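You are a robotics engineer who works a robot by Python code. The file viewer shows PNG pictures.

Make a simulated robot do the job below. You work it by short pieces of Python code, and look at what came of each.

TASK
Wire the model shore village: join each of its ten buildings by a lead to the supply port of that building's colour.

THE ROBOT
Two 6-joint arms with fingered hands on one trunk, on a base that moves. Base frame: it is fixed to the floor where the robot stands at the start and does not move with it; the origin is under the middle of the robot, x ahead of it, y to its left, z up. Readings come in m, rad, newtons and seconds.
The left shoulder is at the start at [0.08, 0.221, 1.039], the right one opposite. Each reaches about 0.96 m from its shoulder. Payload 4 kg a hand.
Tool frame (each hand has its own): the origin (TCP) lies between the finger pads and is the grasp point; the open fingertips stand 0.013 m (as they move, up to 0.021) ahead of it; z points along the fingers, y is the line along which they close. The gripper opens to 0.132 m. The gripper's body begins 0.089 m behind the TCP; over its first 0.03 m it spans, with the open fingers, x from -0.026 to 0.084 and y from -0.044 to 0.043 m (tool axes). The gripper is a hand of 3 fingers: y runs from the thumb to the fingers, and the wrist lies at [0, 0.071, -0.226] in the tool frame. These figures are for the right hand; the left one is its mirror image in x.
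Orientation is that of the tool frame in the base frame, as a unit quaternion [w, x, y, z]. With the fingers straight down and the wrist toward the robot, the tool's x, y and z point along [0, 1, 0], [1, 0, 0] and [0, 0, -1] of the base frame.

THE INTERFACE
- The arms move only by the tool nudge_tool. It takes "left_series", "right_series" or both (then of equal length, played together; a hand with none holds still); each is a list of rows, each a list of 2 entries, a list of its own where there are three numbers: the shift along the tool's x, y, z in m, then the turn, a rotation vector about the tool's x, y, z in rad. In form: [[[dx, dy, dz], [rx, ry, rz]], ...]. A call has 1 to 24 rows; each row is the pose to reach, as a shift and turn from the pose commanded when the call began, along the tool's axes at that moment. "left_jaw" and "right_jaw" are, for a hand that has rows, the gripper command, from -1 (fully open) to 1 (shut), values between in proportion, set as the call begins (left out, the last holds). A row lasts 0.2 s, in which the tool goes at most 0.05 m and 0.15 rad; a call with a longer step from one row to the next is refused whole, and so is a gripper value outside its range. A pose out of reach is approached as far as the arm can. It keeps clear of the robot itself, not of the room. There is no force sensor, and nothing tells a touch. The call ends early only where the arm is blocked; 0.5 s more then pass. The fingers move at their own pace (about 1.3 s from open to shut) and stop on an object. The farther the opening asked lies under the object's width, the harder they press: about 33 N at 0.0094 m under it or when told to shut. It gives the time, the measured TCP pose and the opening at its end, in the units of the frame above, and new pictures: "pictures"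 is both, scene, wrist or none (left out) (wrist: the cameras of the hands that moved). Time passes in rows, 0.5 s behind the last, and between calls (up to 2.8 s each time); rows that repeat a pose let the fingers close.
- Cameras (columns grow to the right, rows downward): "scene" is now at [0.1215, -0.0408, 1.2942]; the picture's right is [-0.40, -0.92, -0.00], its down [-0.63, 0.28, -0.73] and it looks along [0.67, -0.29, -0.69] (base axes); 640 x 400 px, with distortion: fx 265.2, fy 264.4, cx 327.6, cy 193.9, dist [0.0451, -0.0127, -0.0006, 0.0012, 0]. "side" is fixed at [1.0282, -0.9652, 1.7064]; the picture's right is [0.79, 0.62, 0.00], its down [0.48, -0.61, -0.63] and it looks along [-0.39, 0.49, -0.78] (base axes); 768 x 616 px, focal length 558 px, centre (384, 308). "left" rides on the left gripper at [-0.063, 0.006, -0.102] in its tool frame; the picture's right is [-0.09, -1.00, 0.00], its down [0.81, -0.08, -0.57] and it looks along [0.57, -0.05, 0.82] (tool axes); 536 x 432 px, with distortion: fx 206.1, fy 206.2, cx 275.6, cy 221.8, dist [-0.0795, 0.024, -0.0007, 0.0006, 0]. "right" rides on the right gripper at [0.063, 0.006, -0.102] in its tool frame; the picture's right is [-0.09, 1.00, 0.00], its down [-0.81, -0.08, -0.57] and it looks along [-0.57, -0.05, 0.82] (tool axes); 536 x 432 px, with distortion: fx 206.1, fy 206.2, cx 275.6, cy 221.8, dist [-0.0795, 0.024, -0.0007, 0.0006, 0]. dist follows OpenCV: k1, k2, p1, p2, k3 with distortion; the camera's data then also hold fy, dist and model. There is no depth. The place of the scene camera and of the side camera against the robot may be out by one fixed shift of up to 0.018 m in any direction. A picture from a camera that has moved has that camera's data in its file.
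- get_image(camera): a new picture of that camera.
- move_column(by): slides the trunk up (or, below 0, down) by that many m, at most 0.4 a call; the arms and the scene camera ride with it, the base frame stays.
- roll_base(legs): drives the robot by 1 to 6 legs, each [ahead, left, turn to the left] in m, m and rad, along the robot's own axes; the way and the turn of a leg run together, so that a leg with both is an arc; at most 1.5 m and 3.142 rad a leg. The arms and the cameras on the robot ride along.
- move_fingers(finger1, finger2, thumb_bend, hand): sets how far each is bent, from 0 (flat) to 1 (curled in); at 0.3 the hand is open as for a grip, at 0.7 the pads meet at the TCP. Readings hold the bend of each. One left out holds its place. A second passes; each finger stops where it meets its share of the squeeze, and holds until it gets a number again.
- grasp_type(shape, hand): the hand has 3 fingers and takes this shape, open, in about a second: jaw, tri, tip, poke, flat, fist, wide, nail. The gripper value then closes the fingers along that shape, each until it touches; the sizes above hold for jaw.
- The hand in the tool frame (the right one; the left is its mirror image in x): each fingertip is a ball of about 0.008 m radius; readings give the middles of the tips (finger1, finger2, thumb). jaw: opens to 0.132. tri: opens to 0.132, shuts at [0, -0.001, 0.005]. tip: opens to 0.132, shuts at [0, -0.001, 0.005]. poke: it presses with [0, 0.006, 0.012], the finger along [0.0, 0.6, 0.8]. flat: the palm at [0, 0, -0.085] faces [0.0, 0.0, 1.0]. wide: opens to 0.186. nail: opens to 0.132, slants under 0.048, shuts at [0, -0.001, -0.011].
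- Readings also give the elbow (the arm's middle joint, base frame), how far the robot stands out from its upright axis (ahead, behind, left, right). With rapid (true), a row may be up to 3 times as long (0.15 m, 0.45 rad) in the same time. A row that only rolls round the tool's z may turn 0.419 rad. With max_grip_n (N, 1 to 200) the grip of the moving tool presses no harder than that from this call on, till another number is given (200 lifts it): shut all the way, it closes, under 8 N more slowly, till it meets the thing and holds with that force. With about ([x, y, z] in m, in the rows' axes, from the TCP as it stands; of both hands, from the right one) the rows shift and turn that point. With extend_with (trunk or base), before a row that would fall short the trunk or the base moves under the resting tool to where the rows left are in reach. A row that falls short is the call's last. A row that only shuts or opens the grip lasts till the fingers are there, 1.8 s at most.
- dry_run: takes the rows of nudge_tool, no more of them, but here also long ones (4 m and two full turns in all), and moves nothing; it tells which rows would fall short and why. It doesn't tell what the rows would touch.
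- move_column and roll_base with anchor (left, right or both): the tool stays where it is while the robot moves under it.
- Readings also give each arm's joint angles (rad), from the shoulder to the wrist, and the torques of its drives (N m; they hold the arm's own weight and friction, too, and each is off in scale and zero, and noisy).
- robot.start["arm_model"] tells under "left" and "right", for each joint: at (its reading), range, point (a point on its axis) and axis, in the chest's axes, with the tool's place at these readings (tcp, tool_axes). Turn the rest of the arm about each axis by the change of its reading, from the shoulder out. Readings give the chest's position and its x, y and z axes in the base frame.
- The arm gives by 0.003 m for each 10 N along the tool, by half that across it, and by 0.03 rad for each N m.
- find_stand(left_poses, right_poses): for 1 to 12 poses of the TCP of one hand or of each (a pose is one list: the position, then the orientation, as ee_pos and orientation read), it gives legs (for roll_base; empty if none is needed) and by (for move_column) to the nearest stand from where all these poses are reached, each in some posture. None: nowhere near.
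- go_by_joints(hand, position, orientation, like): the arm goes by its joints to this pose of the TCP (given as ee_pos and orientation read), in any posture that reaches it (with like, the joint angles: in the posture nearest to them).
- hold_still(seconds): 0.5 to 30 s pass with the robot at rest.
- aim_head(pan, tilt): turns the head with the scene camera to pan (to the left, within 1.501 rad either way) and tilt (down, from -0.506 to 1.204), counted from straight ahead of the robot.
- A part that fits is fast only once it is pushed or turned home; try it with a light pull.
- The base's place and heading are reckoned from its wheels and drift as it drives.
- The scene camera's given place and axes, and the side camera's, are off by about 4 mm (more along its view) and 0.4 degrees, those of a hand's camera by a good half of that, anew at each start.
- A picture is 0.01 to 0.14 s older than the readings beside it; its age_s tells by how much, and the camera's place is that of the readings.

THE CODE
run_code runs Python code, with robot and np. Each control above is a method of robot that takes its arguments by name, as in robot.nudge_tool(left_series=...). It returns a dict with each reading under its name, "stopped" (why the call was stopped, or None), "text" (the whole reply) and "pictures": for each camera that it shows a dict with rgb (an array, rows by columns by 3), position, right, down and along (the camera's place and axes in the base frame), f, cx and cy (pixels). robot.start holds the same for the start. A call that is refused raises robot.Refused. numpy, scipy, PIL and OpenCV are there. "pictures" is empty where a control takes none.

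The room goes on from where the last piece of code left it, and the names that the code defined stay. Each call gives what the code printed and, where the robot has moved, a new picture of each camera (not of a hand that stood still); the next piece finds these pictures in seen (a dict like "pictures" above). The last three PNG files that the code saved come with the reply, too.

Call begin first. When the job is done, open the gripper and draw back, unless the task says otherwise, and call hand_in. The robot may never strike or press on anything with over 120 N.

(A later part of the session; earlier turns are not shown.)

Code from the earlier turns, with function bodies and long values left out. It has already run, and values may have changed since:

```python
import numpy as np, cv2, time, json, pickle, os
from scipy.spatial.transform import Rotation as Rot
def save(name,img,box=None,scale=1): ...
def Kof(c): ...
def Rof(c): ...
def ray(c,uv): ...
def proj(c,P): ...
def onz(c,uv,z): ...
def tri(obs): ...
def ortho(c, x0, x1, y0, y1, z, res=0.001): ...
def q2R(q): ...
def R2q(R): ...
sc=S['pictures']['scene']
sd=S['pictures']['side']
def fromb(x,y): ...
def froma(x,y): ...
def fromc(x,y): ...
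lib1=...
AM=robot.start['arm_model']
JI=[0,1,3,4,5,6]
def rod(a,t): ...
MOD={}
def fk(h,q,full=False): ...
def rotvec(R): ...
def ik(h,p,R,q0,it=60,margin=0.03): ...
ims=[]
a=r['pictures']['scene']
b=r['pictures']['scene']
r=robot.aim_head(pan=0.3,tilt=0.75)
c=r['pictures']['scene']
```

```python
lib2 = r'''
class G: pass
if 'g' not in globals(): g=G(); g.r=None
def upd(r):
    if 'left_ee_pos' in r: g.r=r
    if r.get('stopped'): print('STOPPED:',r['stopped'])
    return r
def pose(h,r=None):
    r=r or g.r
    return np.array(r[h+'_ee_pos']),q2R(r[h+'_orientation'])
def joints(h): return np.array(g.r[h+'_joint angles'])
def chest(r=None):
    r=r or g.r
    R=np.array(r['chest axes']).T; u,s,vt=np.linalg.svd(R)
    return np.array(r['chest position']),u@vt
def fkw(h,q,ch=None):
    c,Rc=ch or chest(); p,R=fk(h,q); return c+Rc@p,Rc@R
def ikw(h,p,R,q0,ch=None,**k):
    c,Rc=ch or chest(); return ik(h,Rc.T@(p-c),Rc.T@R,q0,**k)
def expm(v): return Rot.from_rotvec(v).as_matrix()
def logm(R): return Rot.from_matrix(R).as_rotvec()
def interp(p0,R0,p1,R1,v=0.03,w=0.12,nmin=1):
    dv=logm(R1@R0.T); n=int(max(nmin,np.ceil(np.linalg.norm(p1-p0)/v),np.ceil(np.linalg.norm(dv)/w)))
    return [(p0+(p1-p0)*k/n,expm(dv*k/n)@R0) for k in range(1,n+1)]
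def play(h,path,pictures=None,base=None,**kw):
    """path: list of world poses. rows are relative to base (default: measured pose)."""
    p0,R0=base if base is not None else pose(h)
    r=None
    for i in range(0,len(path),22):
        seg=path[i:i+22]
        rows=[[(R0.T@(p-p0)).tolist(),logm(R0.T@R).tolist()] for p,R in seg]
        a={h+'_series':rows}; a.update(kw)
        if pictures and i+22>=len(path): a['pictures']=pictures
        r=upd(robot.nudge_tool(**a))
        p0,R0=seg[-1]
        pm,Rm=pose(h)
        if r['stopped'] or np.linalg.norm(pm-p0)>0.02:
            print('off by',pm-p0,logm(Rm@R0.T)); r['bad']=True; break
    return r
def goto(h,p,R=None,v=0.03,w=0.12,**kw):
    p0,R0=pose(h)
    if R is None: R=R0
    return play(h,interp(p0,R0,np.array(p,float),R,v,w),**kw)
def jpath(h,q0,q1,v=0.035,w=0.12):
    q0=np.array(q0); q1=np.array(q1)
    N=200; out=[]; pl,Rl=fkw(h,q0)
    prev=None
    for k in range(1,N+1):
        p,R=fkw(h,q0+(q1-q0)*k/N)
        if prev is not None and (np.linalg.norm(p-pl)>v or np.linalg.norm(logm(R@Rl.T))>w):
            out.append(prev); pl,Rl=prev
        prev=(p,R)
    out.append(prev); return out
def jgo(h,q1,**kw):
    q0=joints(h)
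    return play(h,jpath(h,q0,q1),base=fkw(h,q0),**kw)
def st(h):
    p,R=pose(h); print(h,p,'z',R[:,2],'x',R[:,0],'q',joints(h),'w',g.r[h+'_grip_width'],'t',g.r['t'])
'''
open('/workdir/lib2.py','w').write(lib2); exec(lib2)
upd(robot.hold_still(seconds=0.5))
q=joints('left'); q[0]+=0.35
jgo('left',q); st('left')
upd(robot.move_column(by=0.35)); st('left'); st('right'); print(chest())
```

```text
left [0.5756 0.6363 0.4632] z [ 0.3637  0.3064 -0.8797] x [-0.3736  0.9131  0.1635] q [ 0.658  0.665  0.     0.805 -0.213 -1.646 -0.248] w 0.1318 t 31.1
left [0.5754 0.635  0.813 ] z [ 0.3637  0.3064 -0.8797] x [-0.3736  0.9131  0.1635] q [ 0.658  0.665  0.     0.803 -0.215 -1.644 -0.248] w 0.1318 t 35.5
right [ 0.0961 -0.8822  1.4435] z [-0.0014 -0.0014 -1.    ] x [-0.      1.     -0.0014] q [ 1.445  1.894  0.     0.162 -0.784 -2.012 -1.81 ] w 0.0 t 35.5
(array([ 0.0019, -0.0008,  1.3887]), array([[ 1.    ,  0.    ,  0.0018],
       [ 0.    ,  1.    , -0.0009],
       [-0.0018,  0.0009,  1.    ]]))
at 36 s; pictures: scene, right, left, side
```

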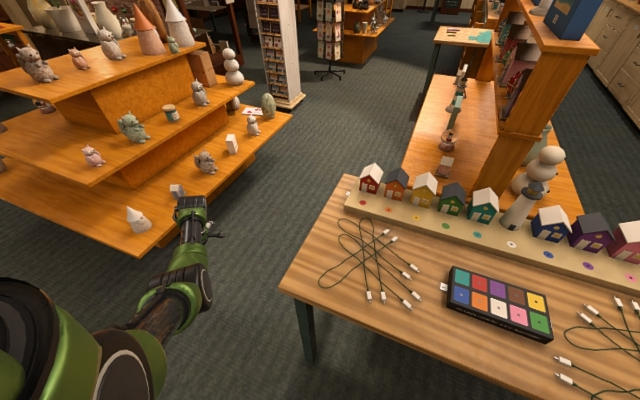

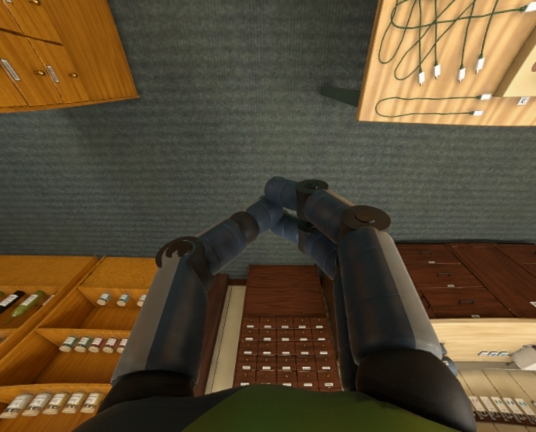

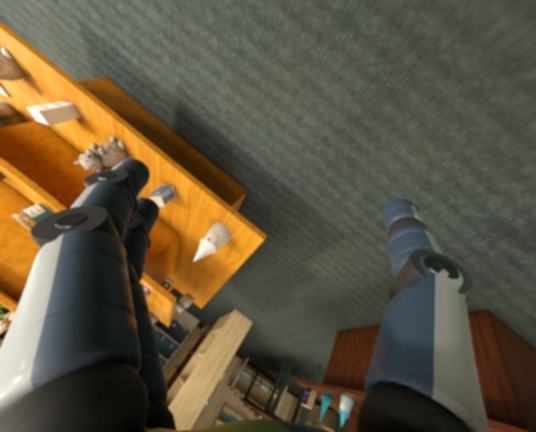

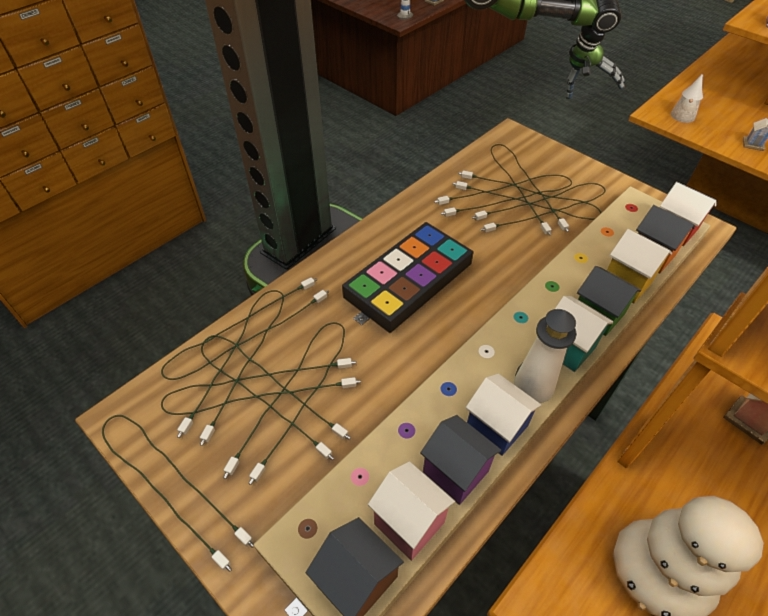

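```python
lib3 = r'''
Z7=np.zeros(7)
AN={}
for h in ('left','right'):
    p,R,pts,axs=fk(h,Z7,True)
    AN[h]=dict(sh=pts[1],el=pts[2],wr=pts[4],wt=R.T@(pts[4]-p),R=R,s=np.sign(axs[0][2]))
def ika(h,p,R):
    """analytic IK in chest axes, list of solutions (7-vectors), ignoring limits"""
    A=AN[h]; W=p+R@A['wt']; d=W-A['sh']
    yaw=np.arctan2(d[1],d[0]); rr=np.hypot(d[0],d[1]); zz=d[2]
    u=(A['el']-A['sh'])[[0,2]]; f=(A['wr']-A['el'])[[0,2]]
    l1=np.linalg.norm(u); l2=np.linalg.norm(f); a1=np.arctan2(u[0],-u[1]); a2=np.arctan2(f[0],-f[1])
    c=(rr*rr+zz*zz-l1*l1-l2*l2)/(2*l1*l2)
    if abs(c)>1: return []
    e=np.arccos(c); t=np.arctan2(rr,-zz)-np.arctan2(l2*np.sin(e),l1+l2*np.cos(e))
    q2=t-a1; q4=e-(a2-a1); s=A['s']
    R3=rod(np.array([0,0,1.]),yaw)@rod(np.array([0,-1.,0]),q2+q4)
    M=R3.T@R@A['R'].T
    out=[]
    for sg in (1,-1):
        b=sg*np.arccos(np.clip(M[2,2],-1,1))  # about +y
        al=np.arctan2(sg*M[1,2],sg*M[0,2]); ga=np.arctan2(sg*M[2,1],-sg*M[2,0])
        out.append(np.array([s*yaw,q2,0,q4,s*al,-b,s*ga]))
    return out
def marg(h,q):
    rg=MOD[h]['rng'][JI]; return float(min((q[JI]-rg[:,0]).min(),(rg[:,1]-q[JI]).min()))
def sols(h,p,R,ch=None):
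    c,Rc=ch or chest()
    return [(marg(h,q),q) for q in ika(h,Rc.T@(np.array(p)-c),Rc.T@R)]
def Rz(a): return rod(np.array([0,0,1.]),a)
def Ry(a): return rod(np.array([0,1.,0]),a)
def Rx(a): return rod(np.array([1.,0,0]),a)
D=np.pi/180
def Rdown(h,psi,tilt=0):
    """hand over a lying plug whose pin points along azimuth psi; camera on the cord side; tilt leans the fingers toward the pin"""
    a=np.array([np.cos(psi),np.sin(psi),0]); d=np.array([0,0,-1.])
    z=np.cos(tilt)*d+np.sin(tilt)*a; aa=np.cos(tilt)*a-np.sin(tilt)*d
    x=-aa if h=='right' else aa
    return np.c_[x,np.cross(z,x),z]
def Rins(h,psi,tilt=0):
    """hand level, fingers along azimuth psi, camera on top, dipped by tilt"""
    f=np.array([np.cos(psi),np.sin(psi),0]); up=np.array([0,0,1.])
    z=np.cos(tilt)*f-np.sin(tilt)*up; u=np.sin(tilt)*f+np.cos(tilt)*up
    x=u if h=='right' else -u
    return np.c_[x,np.cross(z,x),z]
'''
open('/workdir/lib3.py','w').write(lib3); exec(lib3)
for h in ('left','right'):
    p,R=pose(h); print(joints(h),sols(h,p,R))
h='right'
for cz in (1.2,1.39,1.55):
  for rr in (0.3,0.45,0.6):
    ch=(np.array([0,0,cz]),np.eye(3))
    s=''
    for psi in range(-180,180,20):
        so=sols(h,[0.078+rr,-0.22,0.867],Rdown(h,psi*D),ch)
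        s+=' %5.2f'%(max([m for m,q in so]) if so else -9)
    print('down',cz,rr,s)
print('psi            ',' '.join('%5d'%a for a in range(-180,180,20)))
for cz in (1.1,1.2,1.39,1.55):
  for rr in (0.45,0.6,0.75):
    ch=(np.array([0,0,cz]),np.eye(3))
    s=''
    for psi in range(-90,91,15):
        so=sols(h,[0.078+rr,-0.22,0.92],Rins(h,psi*D,15*D),ch)
        s+=' %5.2f'%(max([m for m,q in so]) if so else -9)
    print('ins',cz,rr,s)
```

```text
[ 0.658  0.665  0.     0.803 -0.215 -1.644 -0.248] [(0.3624594067984048, array([ 0.653 ,  0.6634,  0.    ,  0.7999, -0.2153, -1.6447, -0.2421])), (-0.0639512485710334, array([0.653 , 0.6634, 0.    , 0.7999, 2.9263, 1.6447, 2.8995]))]
[ 1.445  1.894  0.     0.162 -0.784 -2.012 -1.81 ] []
down 1.2 0.3  -0.36 -0.52 -0.69 -0.86 -1.04 -1.04 -0.86 -0.69 -0.52 -0.36 -0.20 -0.06 -0.04 -0.07 -0.07 -0.04 -0.06 -0.20
down 1.2 0.45  -0.23 -0.40 -0.59 -0.77 -0.92 -0.92 -0.77 -0.59 -0.40 -0.23 -0.06  0.07  0.18 -0.01 -0.01  0.18  0.07 -0.06
down 1.2 0.6  -0.02 -0.19 -0.35 -0.48 -0.56 -0.56 -0.48 -0.35 -0.19 -0.02  0.15  0.29  0.32  0.01  0.02  0.32  0.29  0.15
down 1.39 0.3   0.03 -0.17 -0.36 -0.50 -0.59 -0.59 -0.50 -0.36 -0.17  0.03  0.26  0.37  0.33  0.09  0.10  0.33  0.37  0.26
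down 1.39 0.45   0.12 -0.07 -0.25 -0.38 -0.46 -0.46 -0.38 -0.25 -0.08  0.12  0.33  0.52  0.46  0.07  0.07  0.46  0.52  0.33
down 1.39 0.6   0.34  0.19  0.11 -9.00 -9.00 -9.00 -9.00  0.11  0.19  0.34  0.51  0.69  0.50  0.08  0.08  0.50  0.69  0.51
down 1.55 0.3   0.39  0.20  0.04 -0.06 -0.12 -0.12 -0.06  0.04  0.20  0.39  0.62  0.85  0.76  0.20  0.21  0.76  0.85  0.61
down 1.55 0.45   0.49  0.32  0.19  0.10  0.06  0.06  0.10  0.19  0.32  0.49  0.69  0.91  0.68  0.16  0.16  0.69  0.91  0.69
down 1.55 0.6  -9.00 -9.00 -9.00 -9.00 -9.00 -9.00 -9.00 -9.00 -9.00 -9.00 -9.00 -9.00  0.55  0.23  0.23  0.55 -9.00 -9.00
psi              -180  -160  -140  -120  -100   -80   -60   -40   -20     0    20    40    60    80   100   120   140   160
ins 1.1 0.45   0.43  0.38  0.20  0.05 -0.05 -0.07 -0.02  0.10  0.16 -0.02 -0.20 -0.39 -0.57
ins 1.1 0.6   0.60  0.74  0.64  0.48  0.38  0.36  0.41  0.49  0.28  0.06 -0.17 -0.39 -0.58
ins 1.1 0.75  -9.00  0.82  0.58  0.97  0.91  0.89  0.86  0.64  0.40  0.16 -9.00 -9.00 -9.00
ins 1.2 0.45   0.51  0.52  0.35  0.21  0.13  0.11  0.16  0.26  0.17 -0.06 -0.27 -0.48 -0.67
ins 1.2 0.6   0.68  0.83  0.57  0.62  0.52  0.50  0.55  0.59  0.32  0.07 -0.17 -0.38 -9.00
ins 1.2 0.75  -9.00  0.76  0.66  0.83  1.05  1.02  0.99  0.72  0.45  0.21 -9.00 -9.00 -9.00
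ins 1.39 0.45   0.64  0.87  0.83  0.71  0.64  0.62  0.66  0.57  0.25 -0.02 -0.24 -0.40 -0.49
ins 1.39 0.6   0.59  1.02  1.04  0.76  0.99  0.97  1.02  0.73  0.42  0.16 -9.00 -9.00 -9.00
ins 1.39 0.75  -9.00 -9.00 -9.00  0.75  0.93  0.97  0.88  0.60 -9.00 -9.00 -9.00 -9.00 -9.00
ins 1.55 0.45   0.27  0.81  1.04  1.01  0.92  0.82  0.95  0.65  0.37  0.18 -9.00 -9.00 -9.00
ins 1.55 0.6  -9.00 -9.00 -9.00  0.62  0.80  0.75  0.75  0.46 -9.00 -9.00 -9.00 -9.00 -9.00
ins 1.55 0.75  -9.00 -9.00 -9.00 -9.00 -9.00 -9.00 -9.00 -9.00 -9.00 -9.00 -9.00 -9.00 -9.00
at 36 s; pictures: none, as the robot has not moved
```

```python
upd(robot.move_column(by=0.13))
tg={}
for h,p,psi in (('left',[0.42,0.42,1.15],-30),('right',[0.42,-0.50,1.15],30)):
    so=sols(h,p,Rdown(h,psi*D,0.2)); print(h,so)
    q0=joints(h)
    q=min([q for m,q in so if m>0.05],key=lambda q:np.abs(q-q0).sum()); tg[h]=q
    P=np.array([p for p,R in jpath(h,q0,q)]); print(len(P),P[::4])
```

```text
left [(0.20471301941855824, array([ 0.5432,  0.0312,  0.    ,  2.3609, -0.1778, -1.6834, -2.6496])), (-0.10144442624294836, array([0.5432, 0.0312, 0.    , 2.3609, 2.9638, 1.6834, 0.492 ]))]
23 [[0.5841 0.6268 0.9514]
 [0.6022 0.5814 0.9857]
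 [0.5924 0.5308 1.024 ]
 [0.5577 0.4837 1.0619]
 [0.5048 0.447  1.0986]
 [0.4414 0.4241 1.1372]]
right [(0.22274263189777033, array([ 0.7346,  0.143 ,  0.    ,  2.2197, -0.0544, -1.639 , -2.7792])), (-0.22481455410152806, array([0.7346, 0.143 , 0.    , 2.2197, 3.0872, 1.639 , 0.3624]))]
24 [[ 0.1148 -0.8891  1.5552]
 [ 0.216  -0.9045  1.4638]
 [ 0.3079 -0.8781  1.372 ]
 [ 0.3799 -0.8151  1.2878]
 [ 0.4271 -0.7147  1.213 ]
 [ 0.437  -0.5923  1.1641]]
at 38 s; pictures: scene, right, left, side
```

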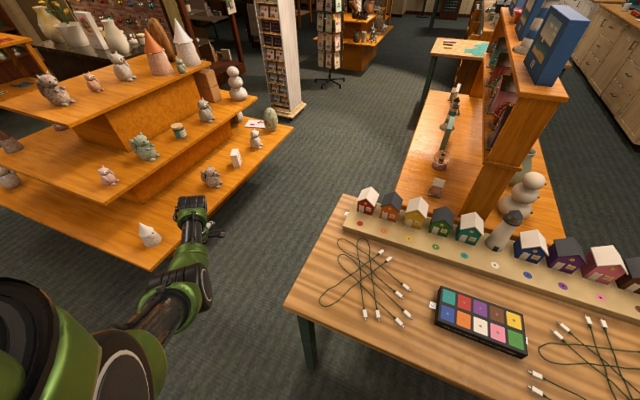

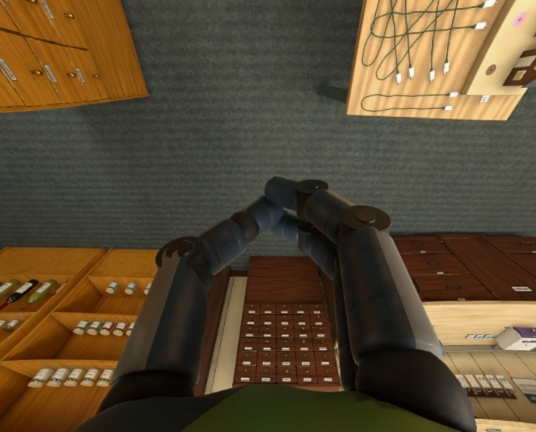

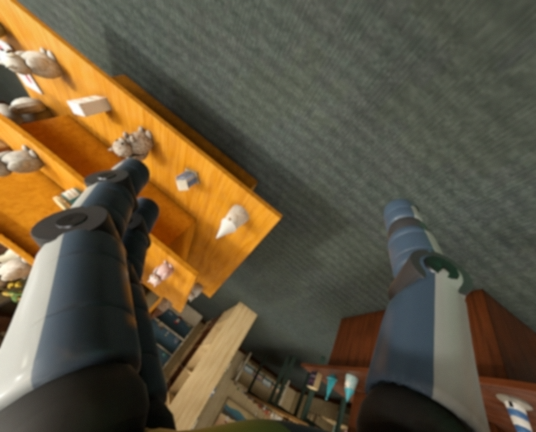

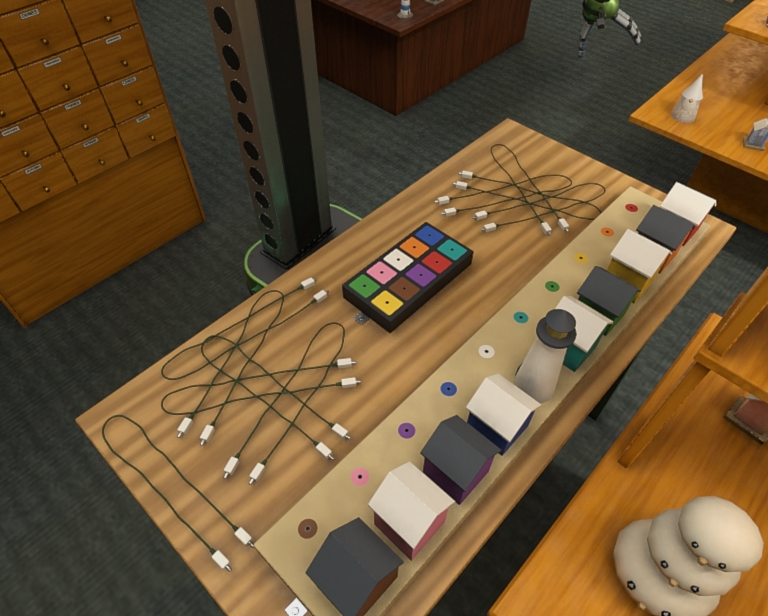

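```python
jgo('left',tg['left']); st('left')
jgo('right',tg['right'],right_jaw=-1); st('right')
r=upd(robot.roll_base(legs=[[0.0,-0.36,0.0],[0,0,-0.085]])); print(r['robot x, y, heading'],r['stands out'],chest())
r=upd(robot.aim_head(pan=0,tilt=0.95))
```

```text
left [0.4212 0.4187 1.1491] z [ 0.1773 -0.0991 -0.9792] x [ 0.8473 -0.4907  0.2031] q [ 0.548  0.03   0.     2.36  -0.173 -1.681 -2.649] w 0.1318 t 43.8
right [ 0.4215 -0.5027  1.1475] z [ 0.1771  0.0927 -0.9798] x [-0.8486 -0.4898 -0.1997] q [ 0.742  0.136  0.     2.222 -0.051 -1.628 -2.78 ] w 0.1317 t 50.5
[-0.0003, -0.3693, -0.085] [0.474, 0.29, 0.496, 0.583] (array([ 0.0002, -0.3704,  1.5209]), array([[ 0.9963,  0.0861,  0.0014],
       [-0.0861,  0.9963, -0.0021],
       [-0.0016,  0.002 ,  1.    ]]))
at 55 s; pictures: scene, right, left, side
```

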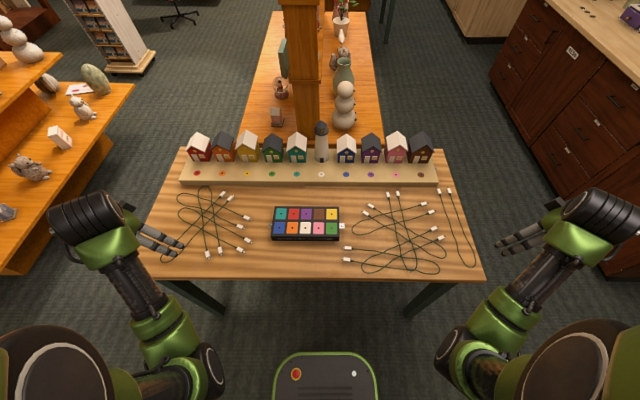

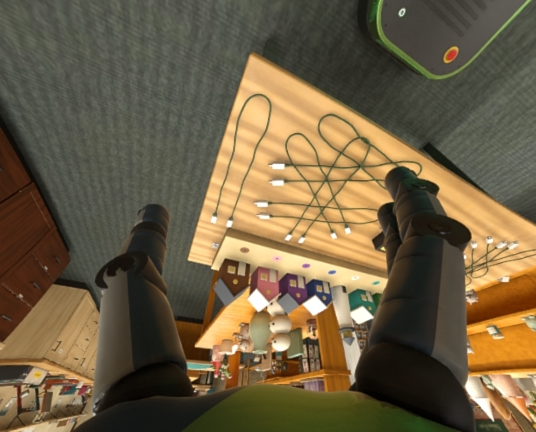

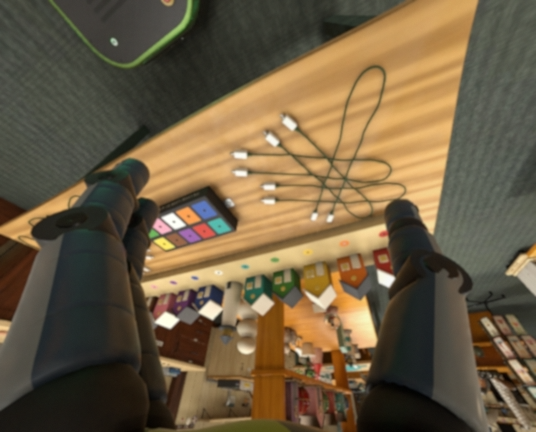

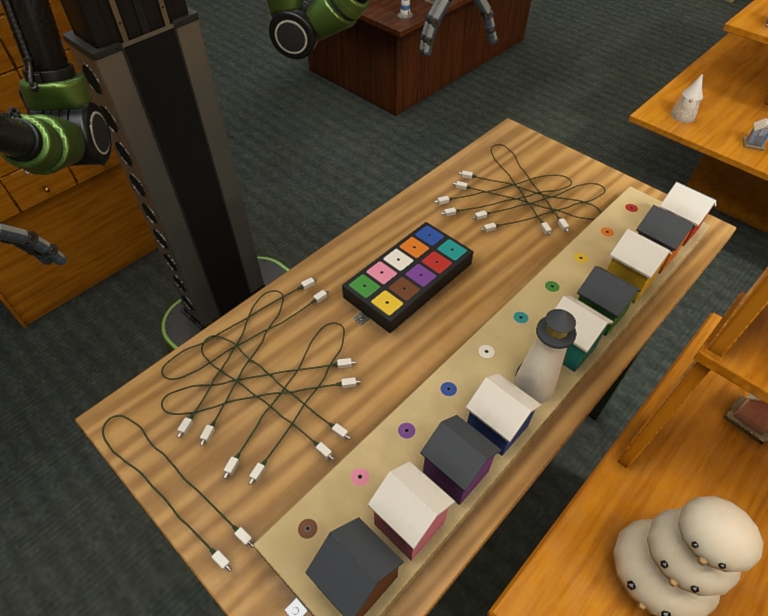

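```python
lib4 = r'''
ZT=0.857
def best(h,p,R,q0=None,mm=0.04):
    q0=joints(h) if q0 is None else q0
    so=[q for m,q in sols(h,p,R) if m>mm]
    if not so: return None
    return min(so,key=lambda q:np.abs(q-q0).sum())
def linok(h,path,q0=None,mm=0.03):
    q=joints(h) if q0 is None else q0; worst=9
    for p,R in path:
        so=sols(h,p,R)
        if not so: return False,-9,q
        m,qn=min(so,key=lambda s:np.abs(s[1]-q).sum())
        if np.abs(qn-q).max()>0.7: return False,-8,q
        q=qn; worst=min(worst,m)
    return worst>mm,worst,q
def go(h,p,R=None,v=0.03,w=0.12,**kw):
    p0,R0=pose(h)
    if R is None: R=R0
    path=interp(p0,R0,np.array(p,float),R,v,w)
    ok,m,q=linok(h,path)
    if not ok: raise RuntimeError('not reachable in a line: margin %.2f q %s'%(m,q))
    return play(h,path,**kw)
def pic(c): return robot.get_image(camera=c)['pictures'][c]
'''
open('/workdir/lib4.py','w').write(lib4); exec(lib4)
VIEWS=[]
h='right'
for p in ([0.52,-0.72,0.95],[0.60,-0.70,0.95],[0.52,-0.55,0.95]):
    r=go(h,p,Rdown(h,10*D,0.0),pictures='wrist'); st(h)
    VIEWS.append(r['pictures'][h])
save('v1.png',VIEWS[0]['rgb'],None,2)
save('v2.png',VIEWS[1]['rgb'],None,2)
```

```text
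right [ 0.5195 -0.7219  0.951 ] z [-0.004  -0.0004 -1.    ] x [-0.9845 -0.1753  0.004 ] q [ 0.044  0.188  0.     1.55  -0.66  -1.51  -1.915] w 0.1317 t 58.0
right [ 0.5999 -0.7001  0.9506] z [ 0.002   0.0002 -1.    ] x [-0.9845 -0.1753 -0.002 ] q [-0.016  0.407  0.     1.236 -0.677 -1.466 -1.803] w 0.1317 t 59.1
right [ 0.5175 -0.5494  0.9485] z [ 0.0042 -0.0016 -1.    ] x [-0.9848 -0.1734 -0.0038] q [-0.335  0.209  0.     1.511 -0.71  -1.731 -1.609] w 0.1317 t 60.8
at 61 s; pictures: scene, right, side, v1.png, v2.png
```

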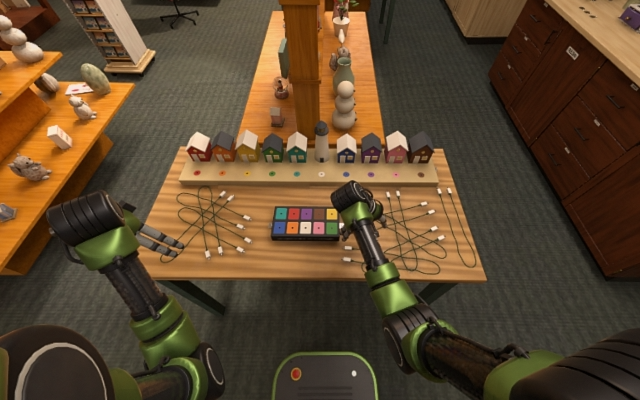

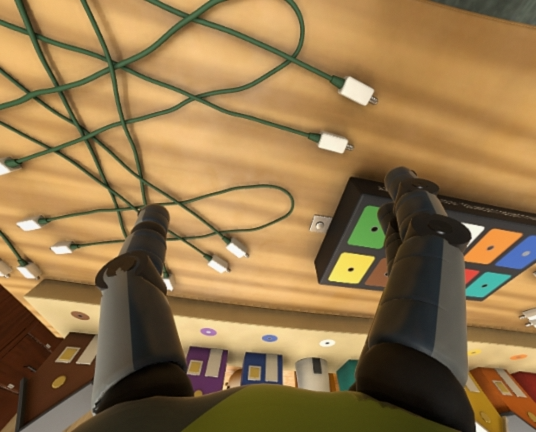

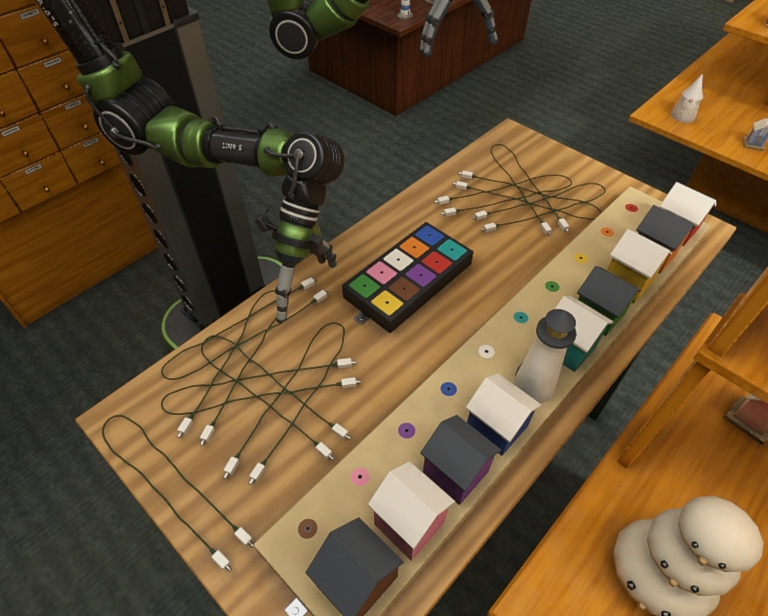

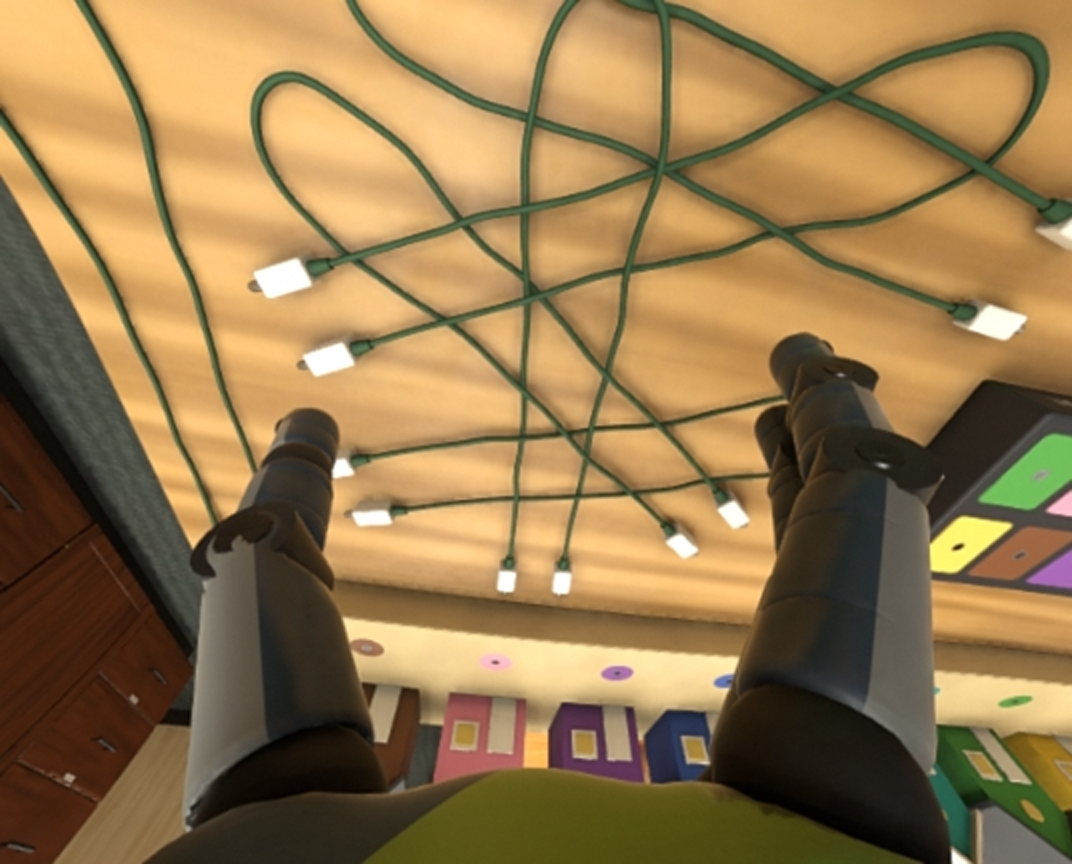

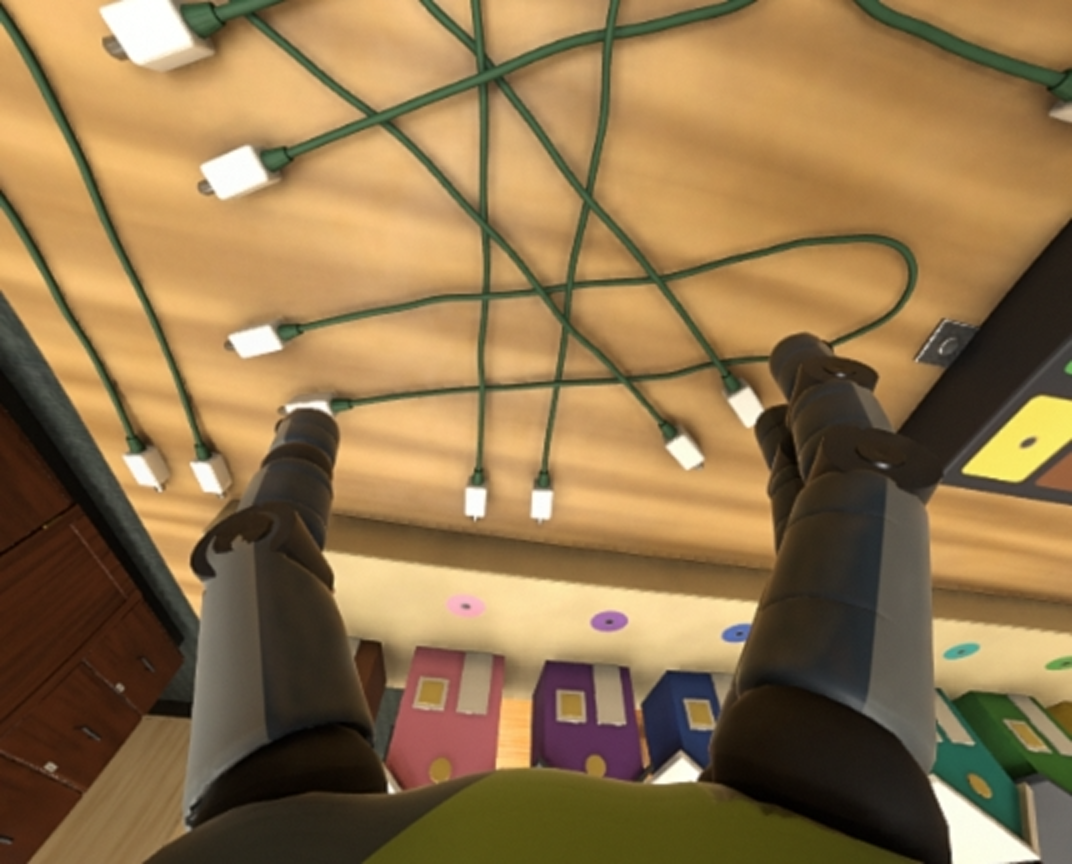

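```python
h='right'
PV=[]
for p,psi,t in (([0.50,-0.50,0.905],10,0.0),([0.53,-0.52,0.905],10,0.0),([0.47,-0.50,0.905],10,0.35),([0.47,-0.50,0.905],45,0.0)):
    r=go(h,p,Rdown(h,psi*D,t)); r=upd(robot.hold_still(seconds=0.5)); st(h)
    PV.append(pic(h))
ims=[]
for c in PV:
    u,v=proj(c,[0.49,-0.49,0.865]).astype(int); print(u,v)
    ims.append(cv2.resize(c['rgb'][max(0,v-40):max(0,v-40)+80,u-50:u+50],None,fx=7,fy=7,interpolation=cv2.INTER_CUBIC))
save('v1.png',np.vstack([np.hstack(ims[:2]),np.hstack(ims[2:])]))
```

```text
right [ 0.5024 -0.5     0.9052] z [ 0.002   0.0002 -1.    ] x [-0.9845 -0.1753 -0.002 ] q [-0.45   0.211  0.     1.386 -0.691 -1.709 -1.44 ] w 0.1317 t 62.5
right [ 0.5308 -0.5195  0.9047] z [-0.0063  0.0035 -1.    ] x [-0.9859 -0.1673  0.0056] q [-0.387  0.276  0.     1.295 -0.691 -1.662 -1.47 ] w 0.1317 t 64.0
right [ 0.4684 -0.5006  0.9055] z [ 0.3369  0.0592 -0.9397] x [-0.9253 -0.1636 -0.342 ] q [-0.518 -0.075  0.     1.682 -0.761 -1.506 -1.175] w 0.1317 t 65.7
right [ 0.4715 -0.5001  0.9069] z [-0.0008  0.0018 -1.    ] x [-0.7068 -0.7075 -0.0008] q [-0.463  0.016  0.     1.625 -0.644 -1.367 -1.934] w 0.1317 t 68.0
290 165
323 127
285 185
271 205
at 68 s; pictures: scene, right, side, v1.png
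```

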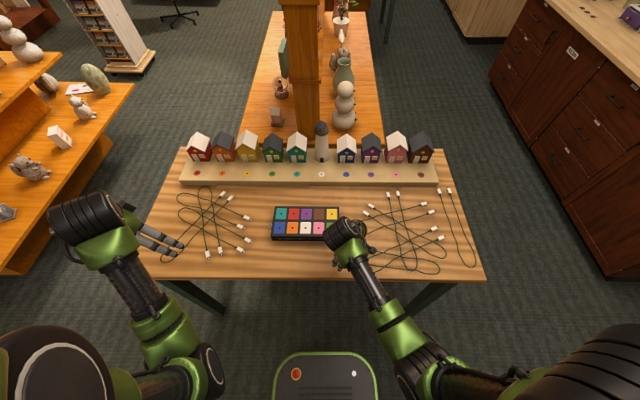

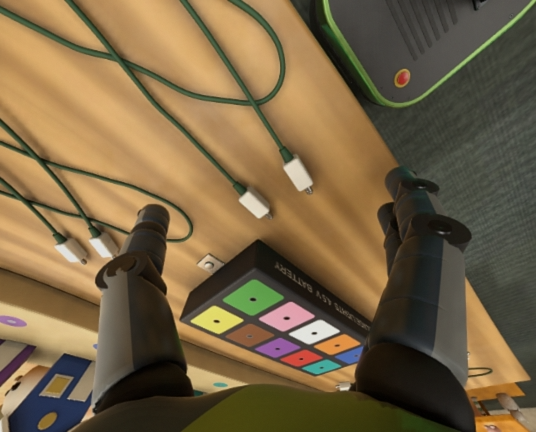

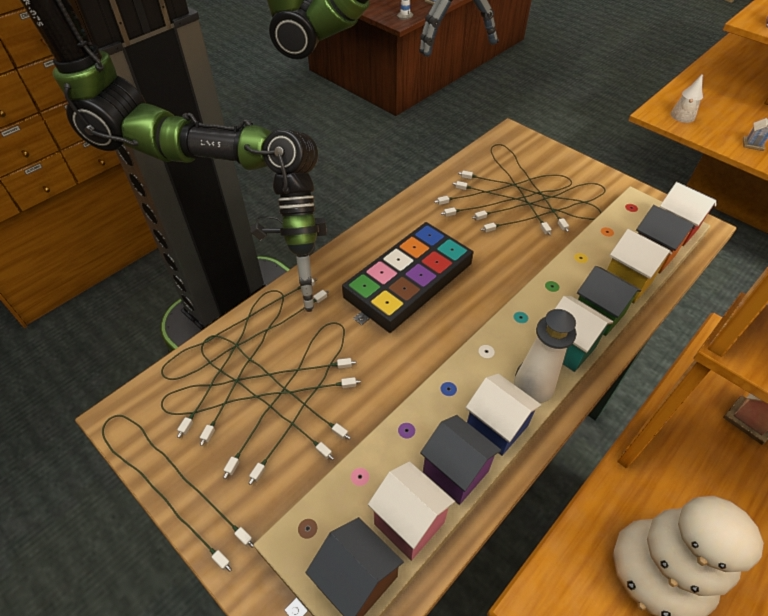

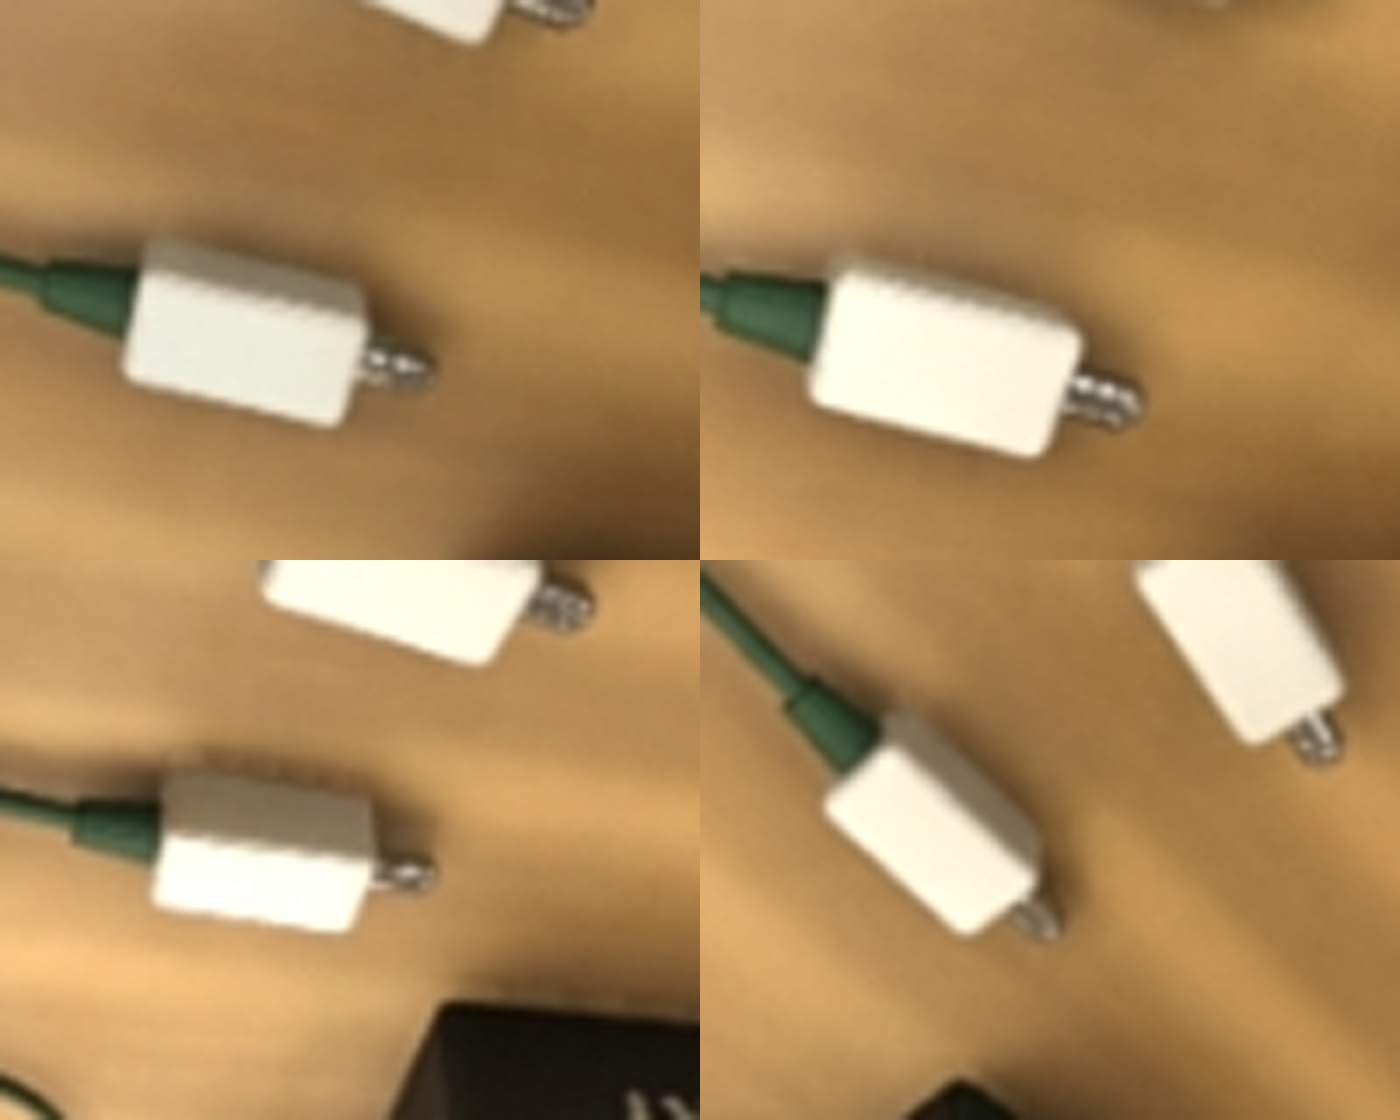

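```python
cen=[proj(c,[0.49,-0.49,0.865]).astype(int) for c in PV]
def cv(i,x,y):
    x-=700*(i%2); y-=560*(i//2); u,v=cen[i]
    return (PV[i],np.array([u-50+(x+.5)/7-.5,v-40+(y+.5)/7-.5]))
F={'top_rear_far':[(122,378),(806,400),(150,905),(821,805)],
'top_front_far':[(337,431),(1040,462),(347,935),(964,940)],
'top_front_near':[(368,318),(1084,333),(373,862),(1037,880)],
'top_rear_near':[(142,268),(838,266),(162,835),(884,738)],
'bot_rear_near':[(152,236),None,(165,770),(897,703)],
'bot_front_near':[(362,287),None,(370,797),(1036,832)],
'pin':[(437,374),(1144,408),(437,875),(1057,935)],
'sleeve':[(44,283),(720,297),(76,820),(798,692)]}
Q={}
for k,v in F.items():
    Q[k],e=tri([cv(i,*xy) for i,xy in enumerate(v) if xy]); print(k,Q[k],np.round(e,1))
n=np.linalg.norm
print('L',n(Q['top_rear_far']-Q['top_front_far']),n(Q['top_rear_near']-Q['top_front_near']),'W',n(Q['top_rear_far']-Q['top_rear_near']),n(Q['top_front_far']-Q['top_front_near']),'H',n(Q['top_rear_near']-Q['bot_rear_near']),n(Q['top_front_near']-Q['bot_front_near']))
print(Q['pin'][1]-Q['top_front_near'][1], Q['sleeve'][1]-Q['top_rear_near'][1])
```

```text
top_rear_far [ 0.5027 -0.5133  0.8637] [0.8 1.2 0.2 0.8]
top_front_far [ 0.507  -0.4894  0.8638] [1.  1.5 0.4 1. ]
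top_front_near [ 0.4942 -0.4877  0.8639] [1.3 1.9 0.3 1.5]
top_rear_near [ 0.4904 -0.512   0.8645] [0.9 1.9 0.2 2. ]
bot_rear_near [ 0.491  -0.512   0.8531] [1.3 0.3 1.2]
bot_front_near [ 0.4952 -0.4878  0.8516] [1.  1.  1.1]
pin [ 0.5021 -0.4785  0.8578] [1.2 1.7 0.4 1.3]
sleeve [ 0.495  -0.5223  0.8581] [0.9 1.1 0.5 1.2]
L 0.0242684820523224 0.02457250153372495 W 0.012432932696062968 0.012833808357175585 H 0.011396949305024393 0.012367109899279078
0.009283735252108793 -0.010262978292127078
at 68 s; pictures: none, as the robot has not moved
```

```python
h='right'
go(h,[0.47,-0.55,1.02],Rdown(h,20*D,0.0))
ims=[]
for f1,f2,tb in ((0,0,0),(0.15,0.15,0.15),(0.5,0.5,0.5),(0.6,0.6,0.6),(0.8,0.6,0.6),(0.9,0.6,0.6),(1.0,0.6,0.6),(1.0,0.65,0.65),(1.0,1.0,0.3),(0.3,0.3,0.85),(0.3,0.3,1.0)):
    r=upd(robot.move_fingers(finger1=f1,finger2=f2,thumb_bend=tb,hand=h)); r=upd(robot.hold_still(seconds=0.7))
    print((f1,f2,tb),r['right_bend'],r['right_fingertips'],r['right_grip_width'])
    if f1>=0.8 and tb==0.6 or f1==0: ims.append(pic(h)['rgb'])
r=upd(robot.move_fingers(finger1=1.0,finger2=0.6,thumb_bend=0.6,hand=h))
save('v1.png',np.vstack([np.hstack(ims[:2]),np.hstack(ims[2:])]))
```

```text
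(0, 0, 0) [0.0, 0.0, 0.07] [[0.0121, 0.1026, -0.0127], [-0.012, 0.1036, -0.0129], [-0.0007, -0.1033, -0.0143]] 0.1925
(0.15, 0.15, 0.15) [0.15, 0.09, 0.24] [[0.0124, 0.0897, -0.0034], [-0.0124, 0.0951, -0.0068], [-0.0001, -0.0894, -0.0037]] 0.1656
(0.5, 0.5, 0.5) [0.38, 0.35, 0.37] [[0.0116, 0.0609, 0.0093], [-0.0121, 0.0648, 0.0084], [0.0004, -0.0562, 0.0071]] 0.102
(0.6, 0.6, 0.6) [0.57, 0.56, 0.59] [[0.0114, 0.0277, 0.0067], [-0.0121, 0.0303, 0.0082], [0.0006, -0.0262, 0.0049]] 0.0405
(0.8, 0.6, 0.6) [0.8, 0.6, 0.59] [[0.0119, -0.008, -0.0078], [-0.0121, 0.0247, 0.0057], [0.0006, -0.0262, 0.0049]] 0.0093
(0.9, 0.6, 0.6) [0.9, 0.6, 0.59] [[0.0125, -0.0183, -0.0249], [-0.0121, 0.0247, 0.0057], [0.0006, -0.0262, 0.0049]] 0.0176
(1.0, 0.6, 0.6) [1.0, 0.6, 0.59] [[0.0122, -0.022, -0.0438], [-0.0121, 0.0247, 0.0057], [0.0006, -0.0262, 0.0049]] 0.0343
(1.0, 0.65, 0.65) [1.0, 0.65, 0.65] [[0.0122, -0.022, -0.0438], [-0.0119, 0.0165, 0.0051], [0.0005, -0.0181, 0.0041]] 0.0344
(1.0, 1.0, 0.3) [1.0, 0.86, 0.32] [[0.0122, -0.022, -0.0438], [-0.0119, -0.0188, -0.0151], [-0.0003, -0.0665, 0.0058]] 0.0528
(0.3, 0.3, 0.85) [0.79, 0.63, 0.75] [[0.0112, 0.0, -0.0152], [-0.0116, 0.0187, 0.0065], [0.0, -0.0043, 0.0009]] 0.0057
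(0.3, 0.3, 1.0) [0.72, 0.37, 0.81] [[0.0125, 0.0165, -0.0176], [-0.0124, 0.0614, 0.0071], [0.0, 0.0162, -0.0097]] 0.0001
at 94 s; pictures: scene, right, side, v1.png
```

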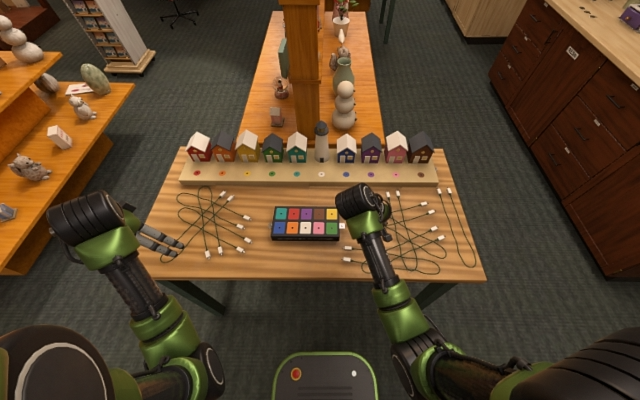

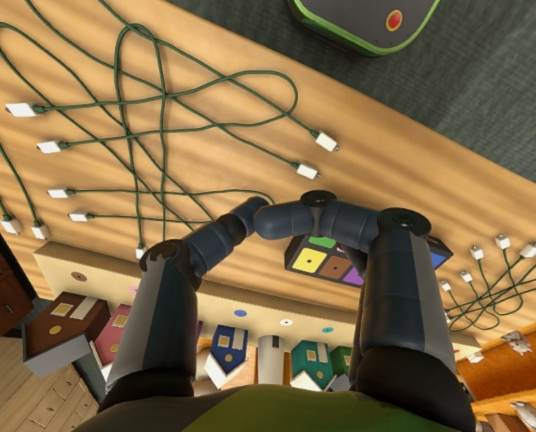

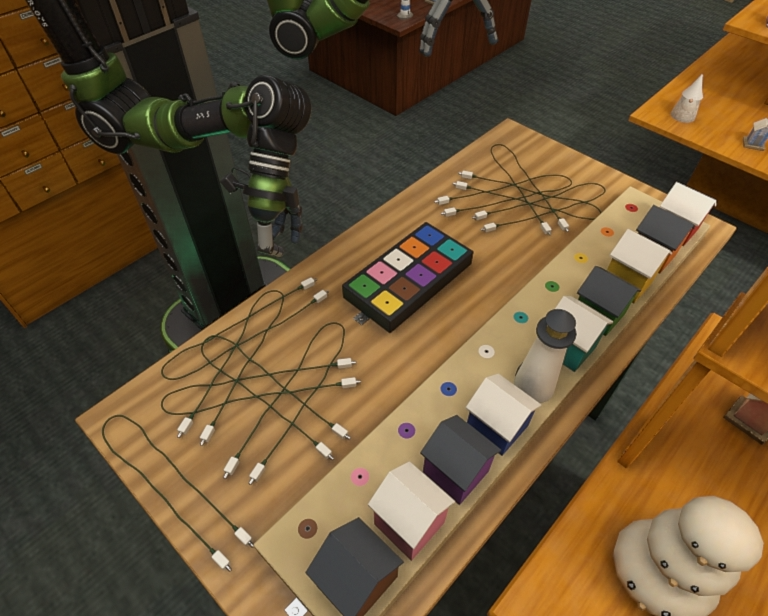

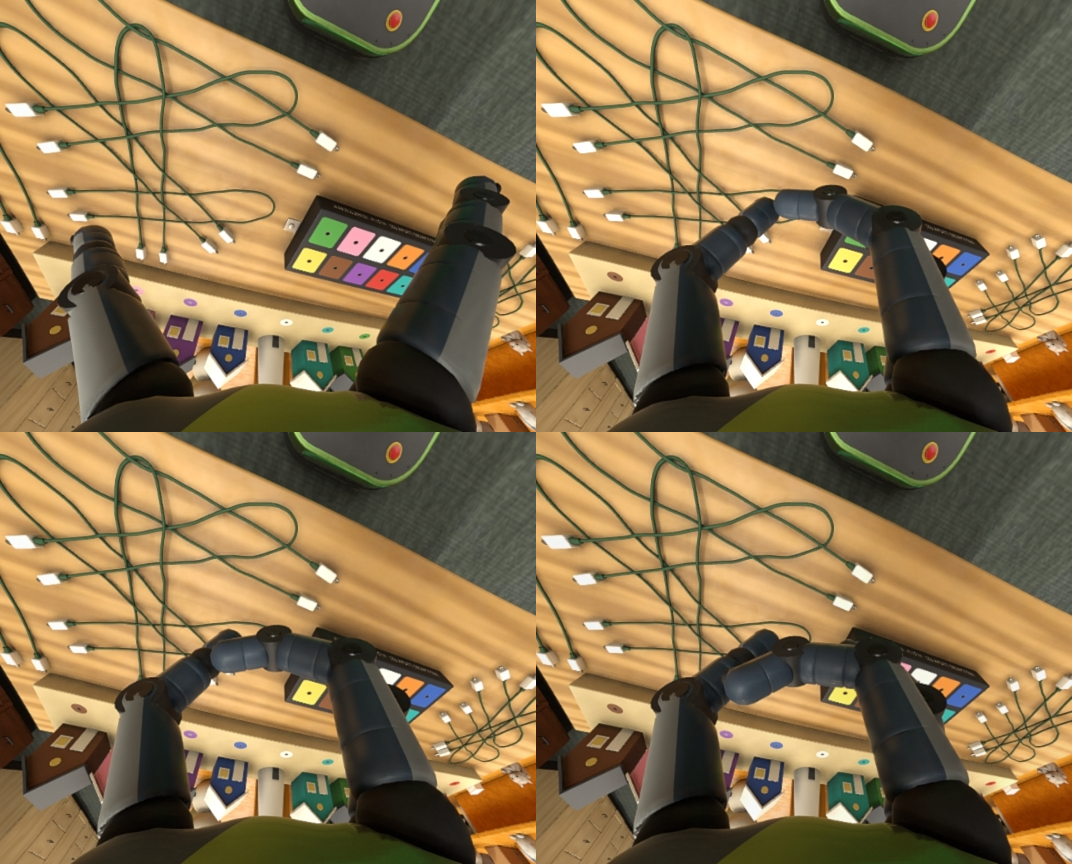

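```python
h='right'
upd(robot.grasp_type(shape='jaw',hand=h))
CAL={'right':[],'left':[]}
def snap(h):
    r=upd(robot.hold_still(seconds=0.5)); c=pic(h); c['pose']=pose(h); c['q']=joints(h); return c
plan=[([0.60,-0.40,0.97],Rdown(h,10*D,0.0)),([0.62,-0.36,0.95],Rdown(h,40*D,0.0)),([0.60,-0.38,0.96],Rdown(h,75*D,0.2)),([0.58,-0.38,0.96],Rdown(h,30*D,0.5)),([0.59,-0.38,0.96],Rdown(h,-10*D,0.6)),([0.58,-0.36,0.96],Rins(h,10*D,35*D)),([0.60,-0.38,0.97],Rins(h,35*D,30*D)),([0.68,-0.52,0.97],Rins(h,0*D,30*D)),([0.74,-0.62,0.96],Rins(h,-10*D,30*D))]
q=joints(h); p0,R0=pose(h)
for p,R in plan:
    ok,m,q=linok(h,interp(p0,R0,np.array(p),R),q); print(ok,round(m,2),q); p0,R0=np.array(p),R
```

```text
True 0.18 [-0.5445  0.6143  0.      0.9503 -0.6793 -1.7475 -1.3457]
True 0.33 [-0.5917  0.6253  0.      0.8724 -0.6991 -1.3912 -1.6698]
True 0.65 [-0.4701  0.3157  0.      1.3818 -0.3161 -1.0389 -2.3537]
True 0.74 [-0.5946  0.1785  0.      1.503  -0.7344 -1.2664 -1.3225]
True 0.28 [-0.7135  0.3779  0.      1.1882 -0.8755 -1.7314 -0.6153]
True 0.18 [-0.4394 -0.0106  0.      1.53    0.9194 -0.7163  0.9116]
True 0.74 [-0.1836  0.1289  0.      1.3462  1.1913 -1.2689  0.374 ]
True 0.81 [-0.0874  0.1348  0.      1.3387  1.1175 -0.7976  0.6117]
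True 1.03 [ 0.0484  0.3117  0.      1.068   1.1975 -0.7248  0.5095]
at 95 s; pictures: scene, right, side
```

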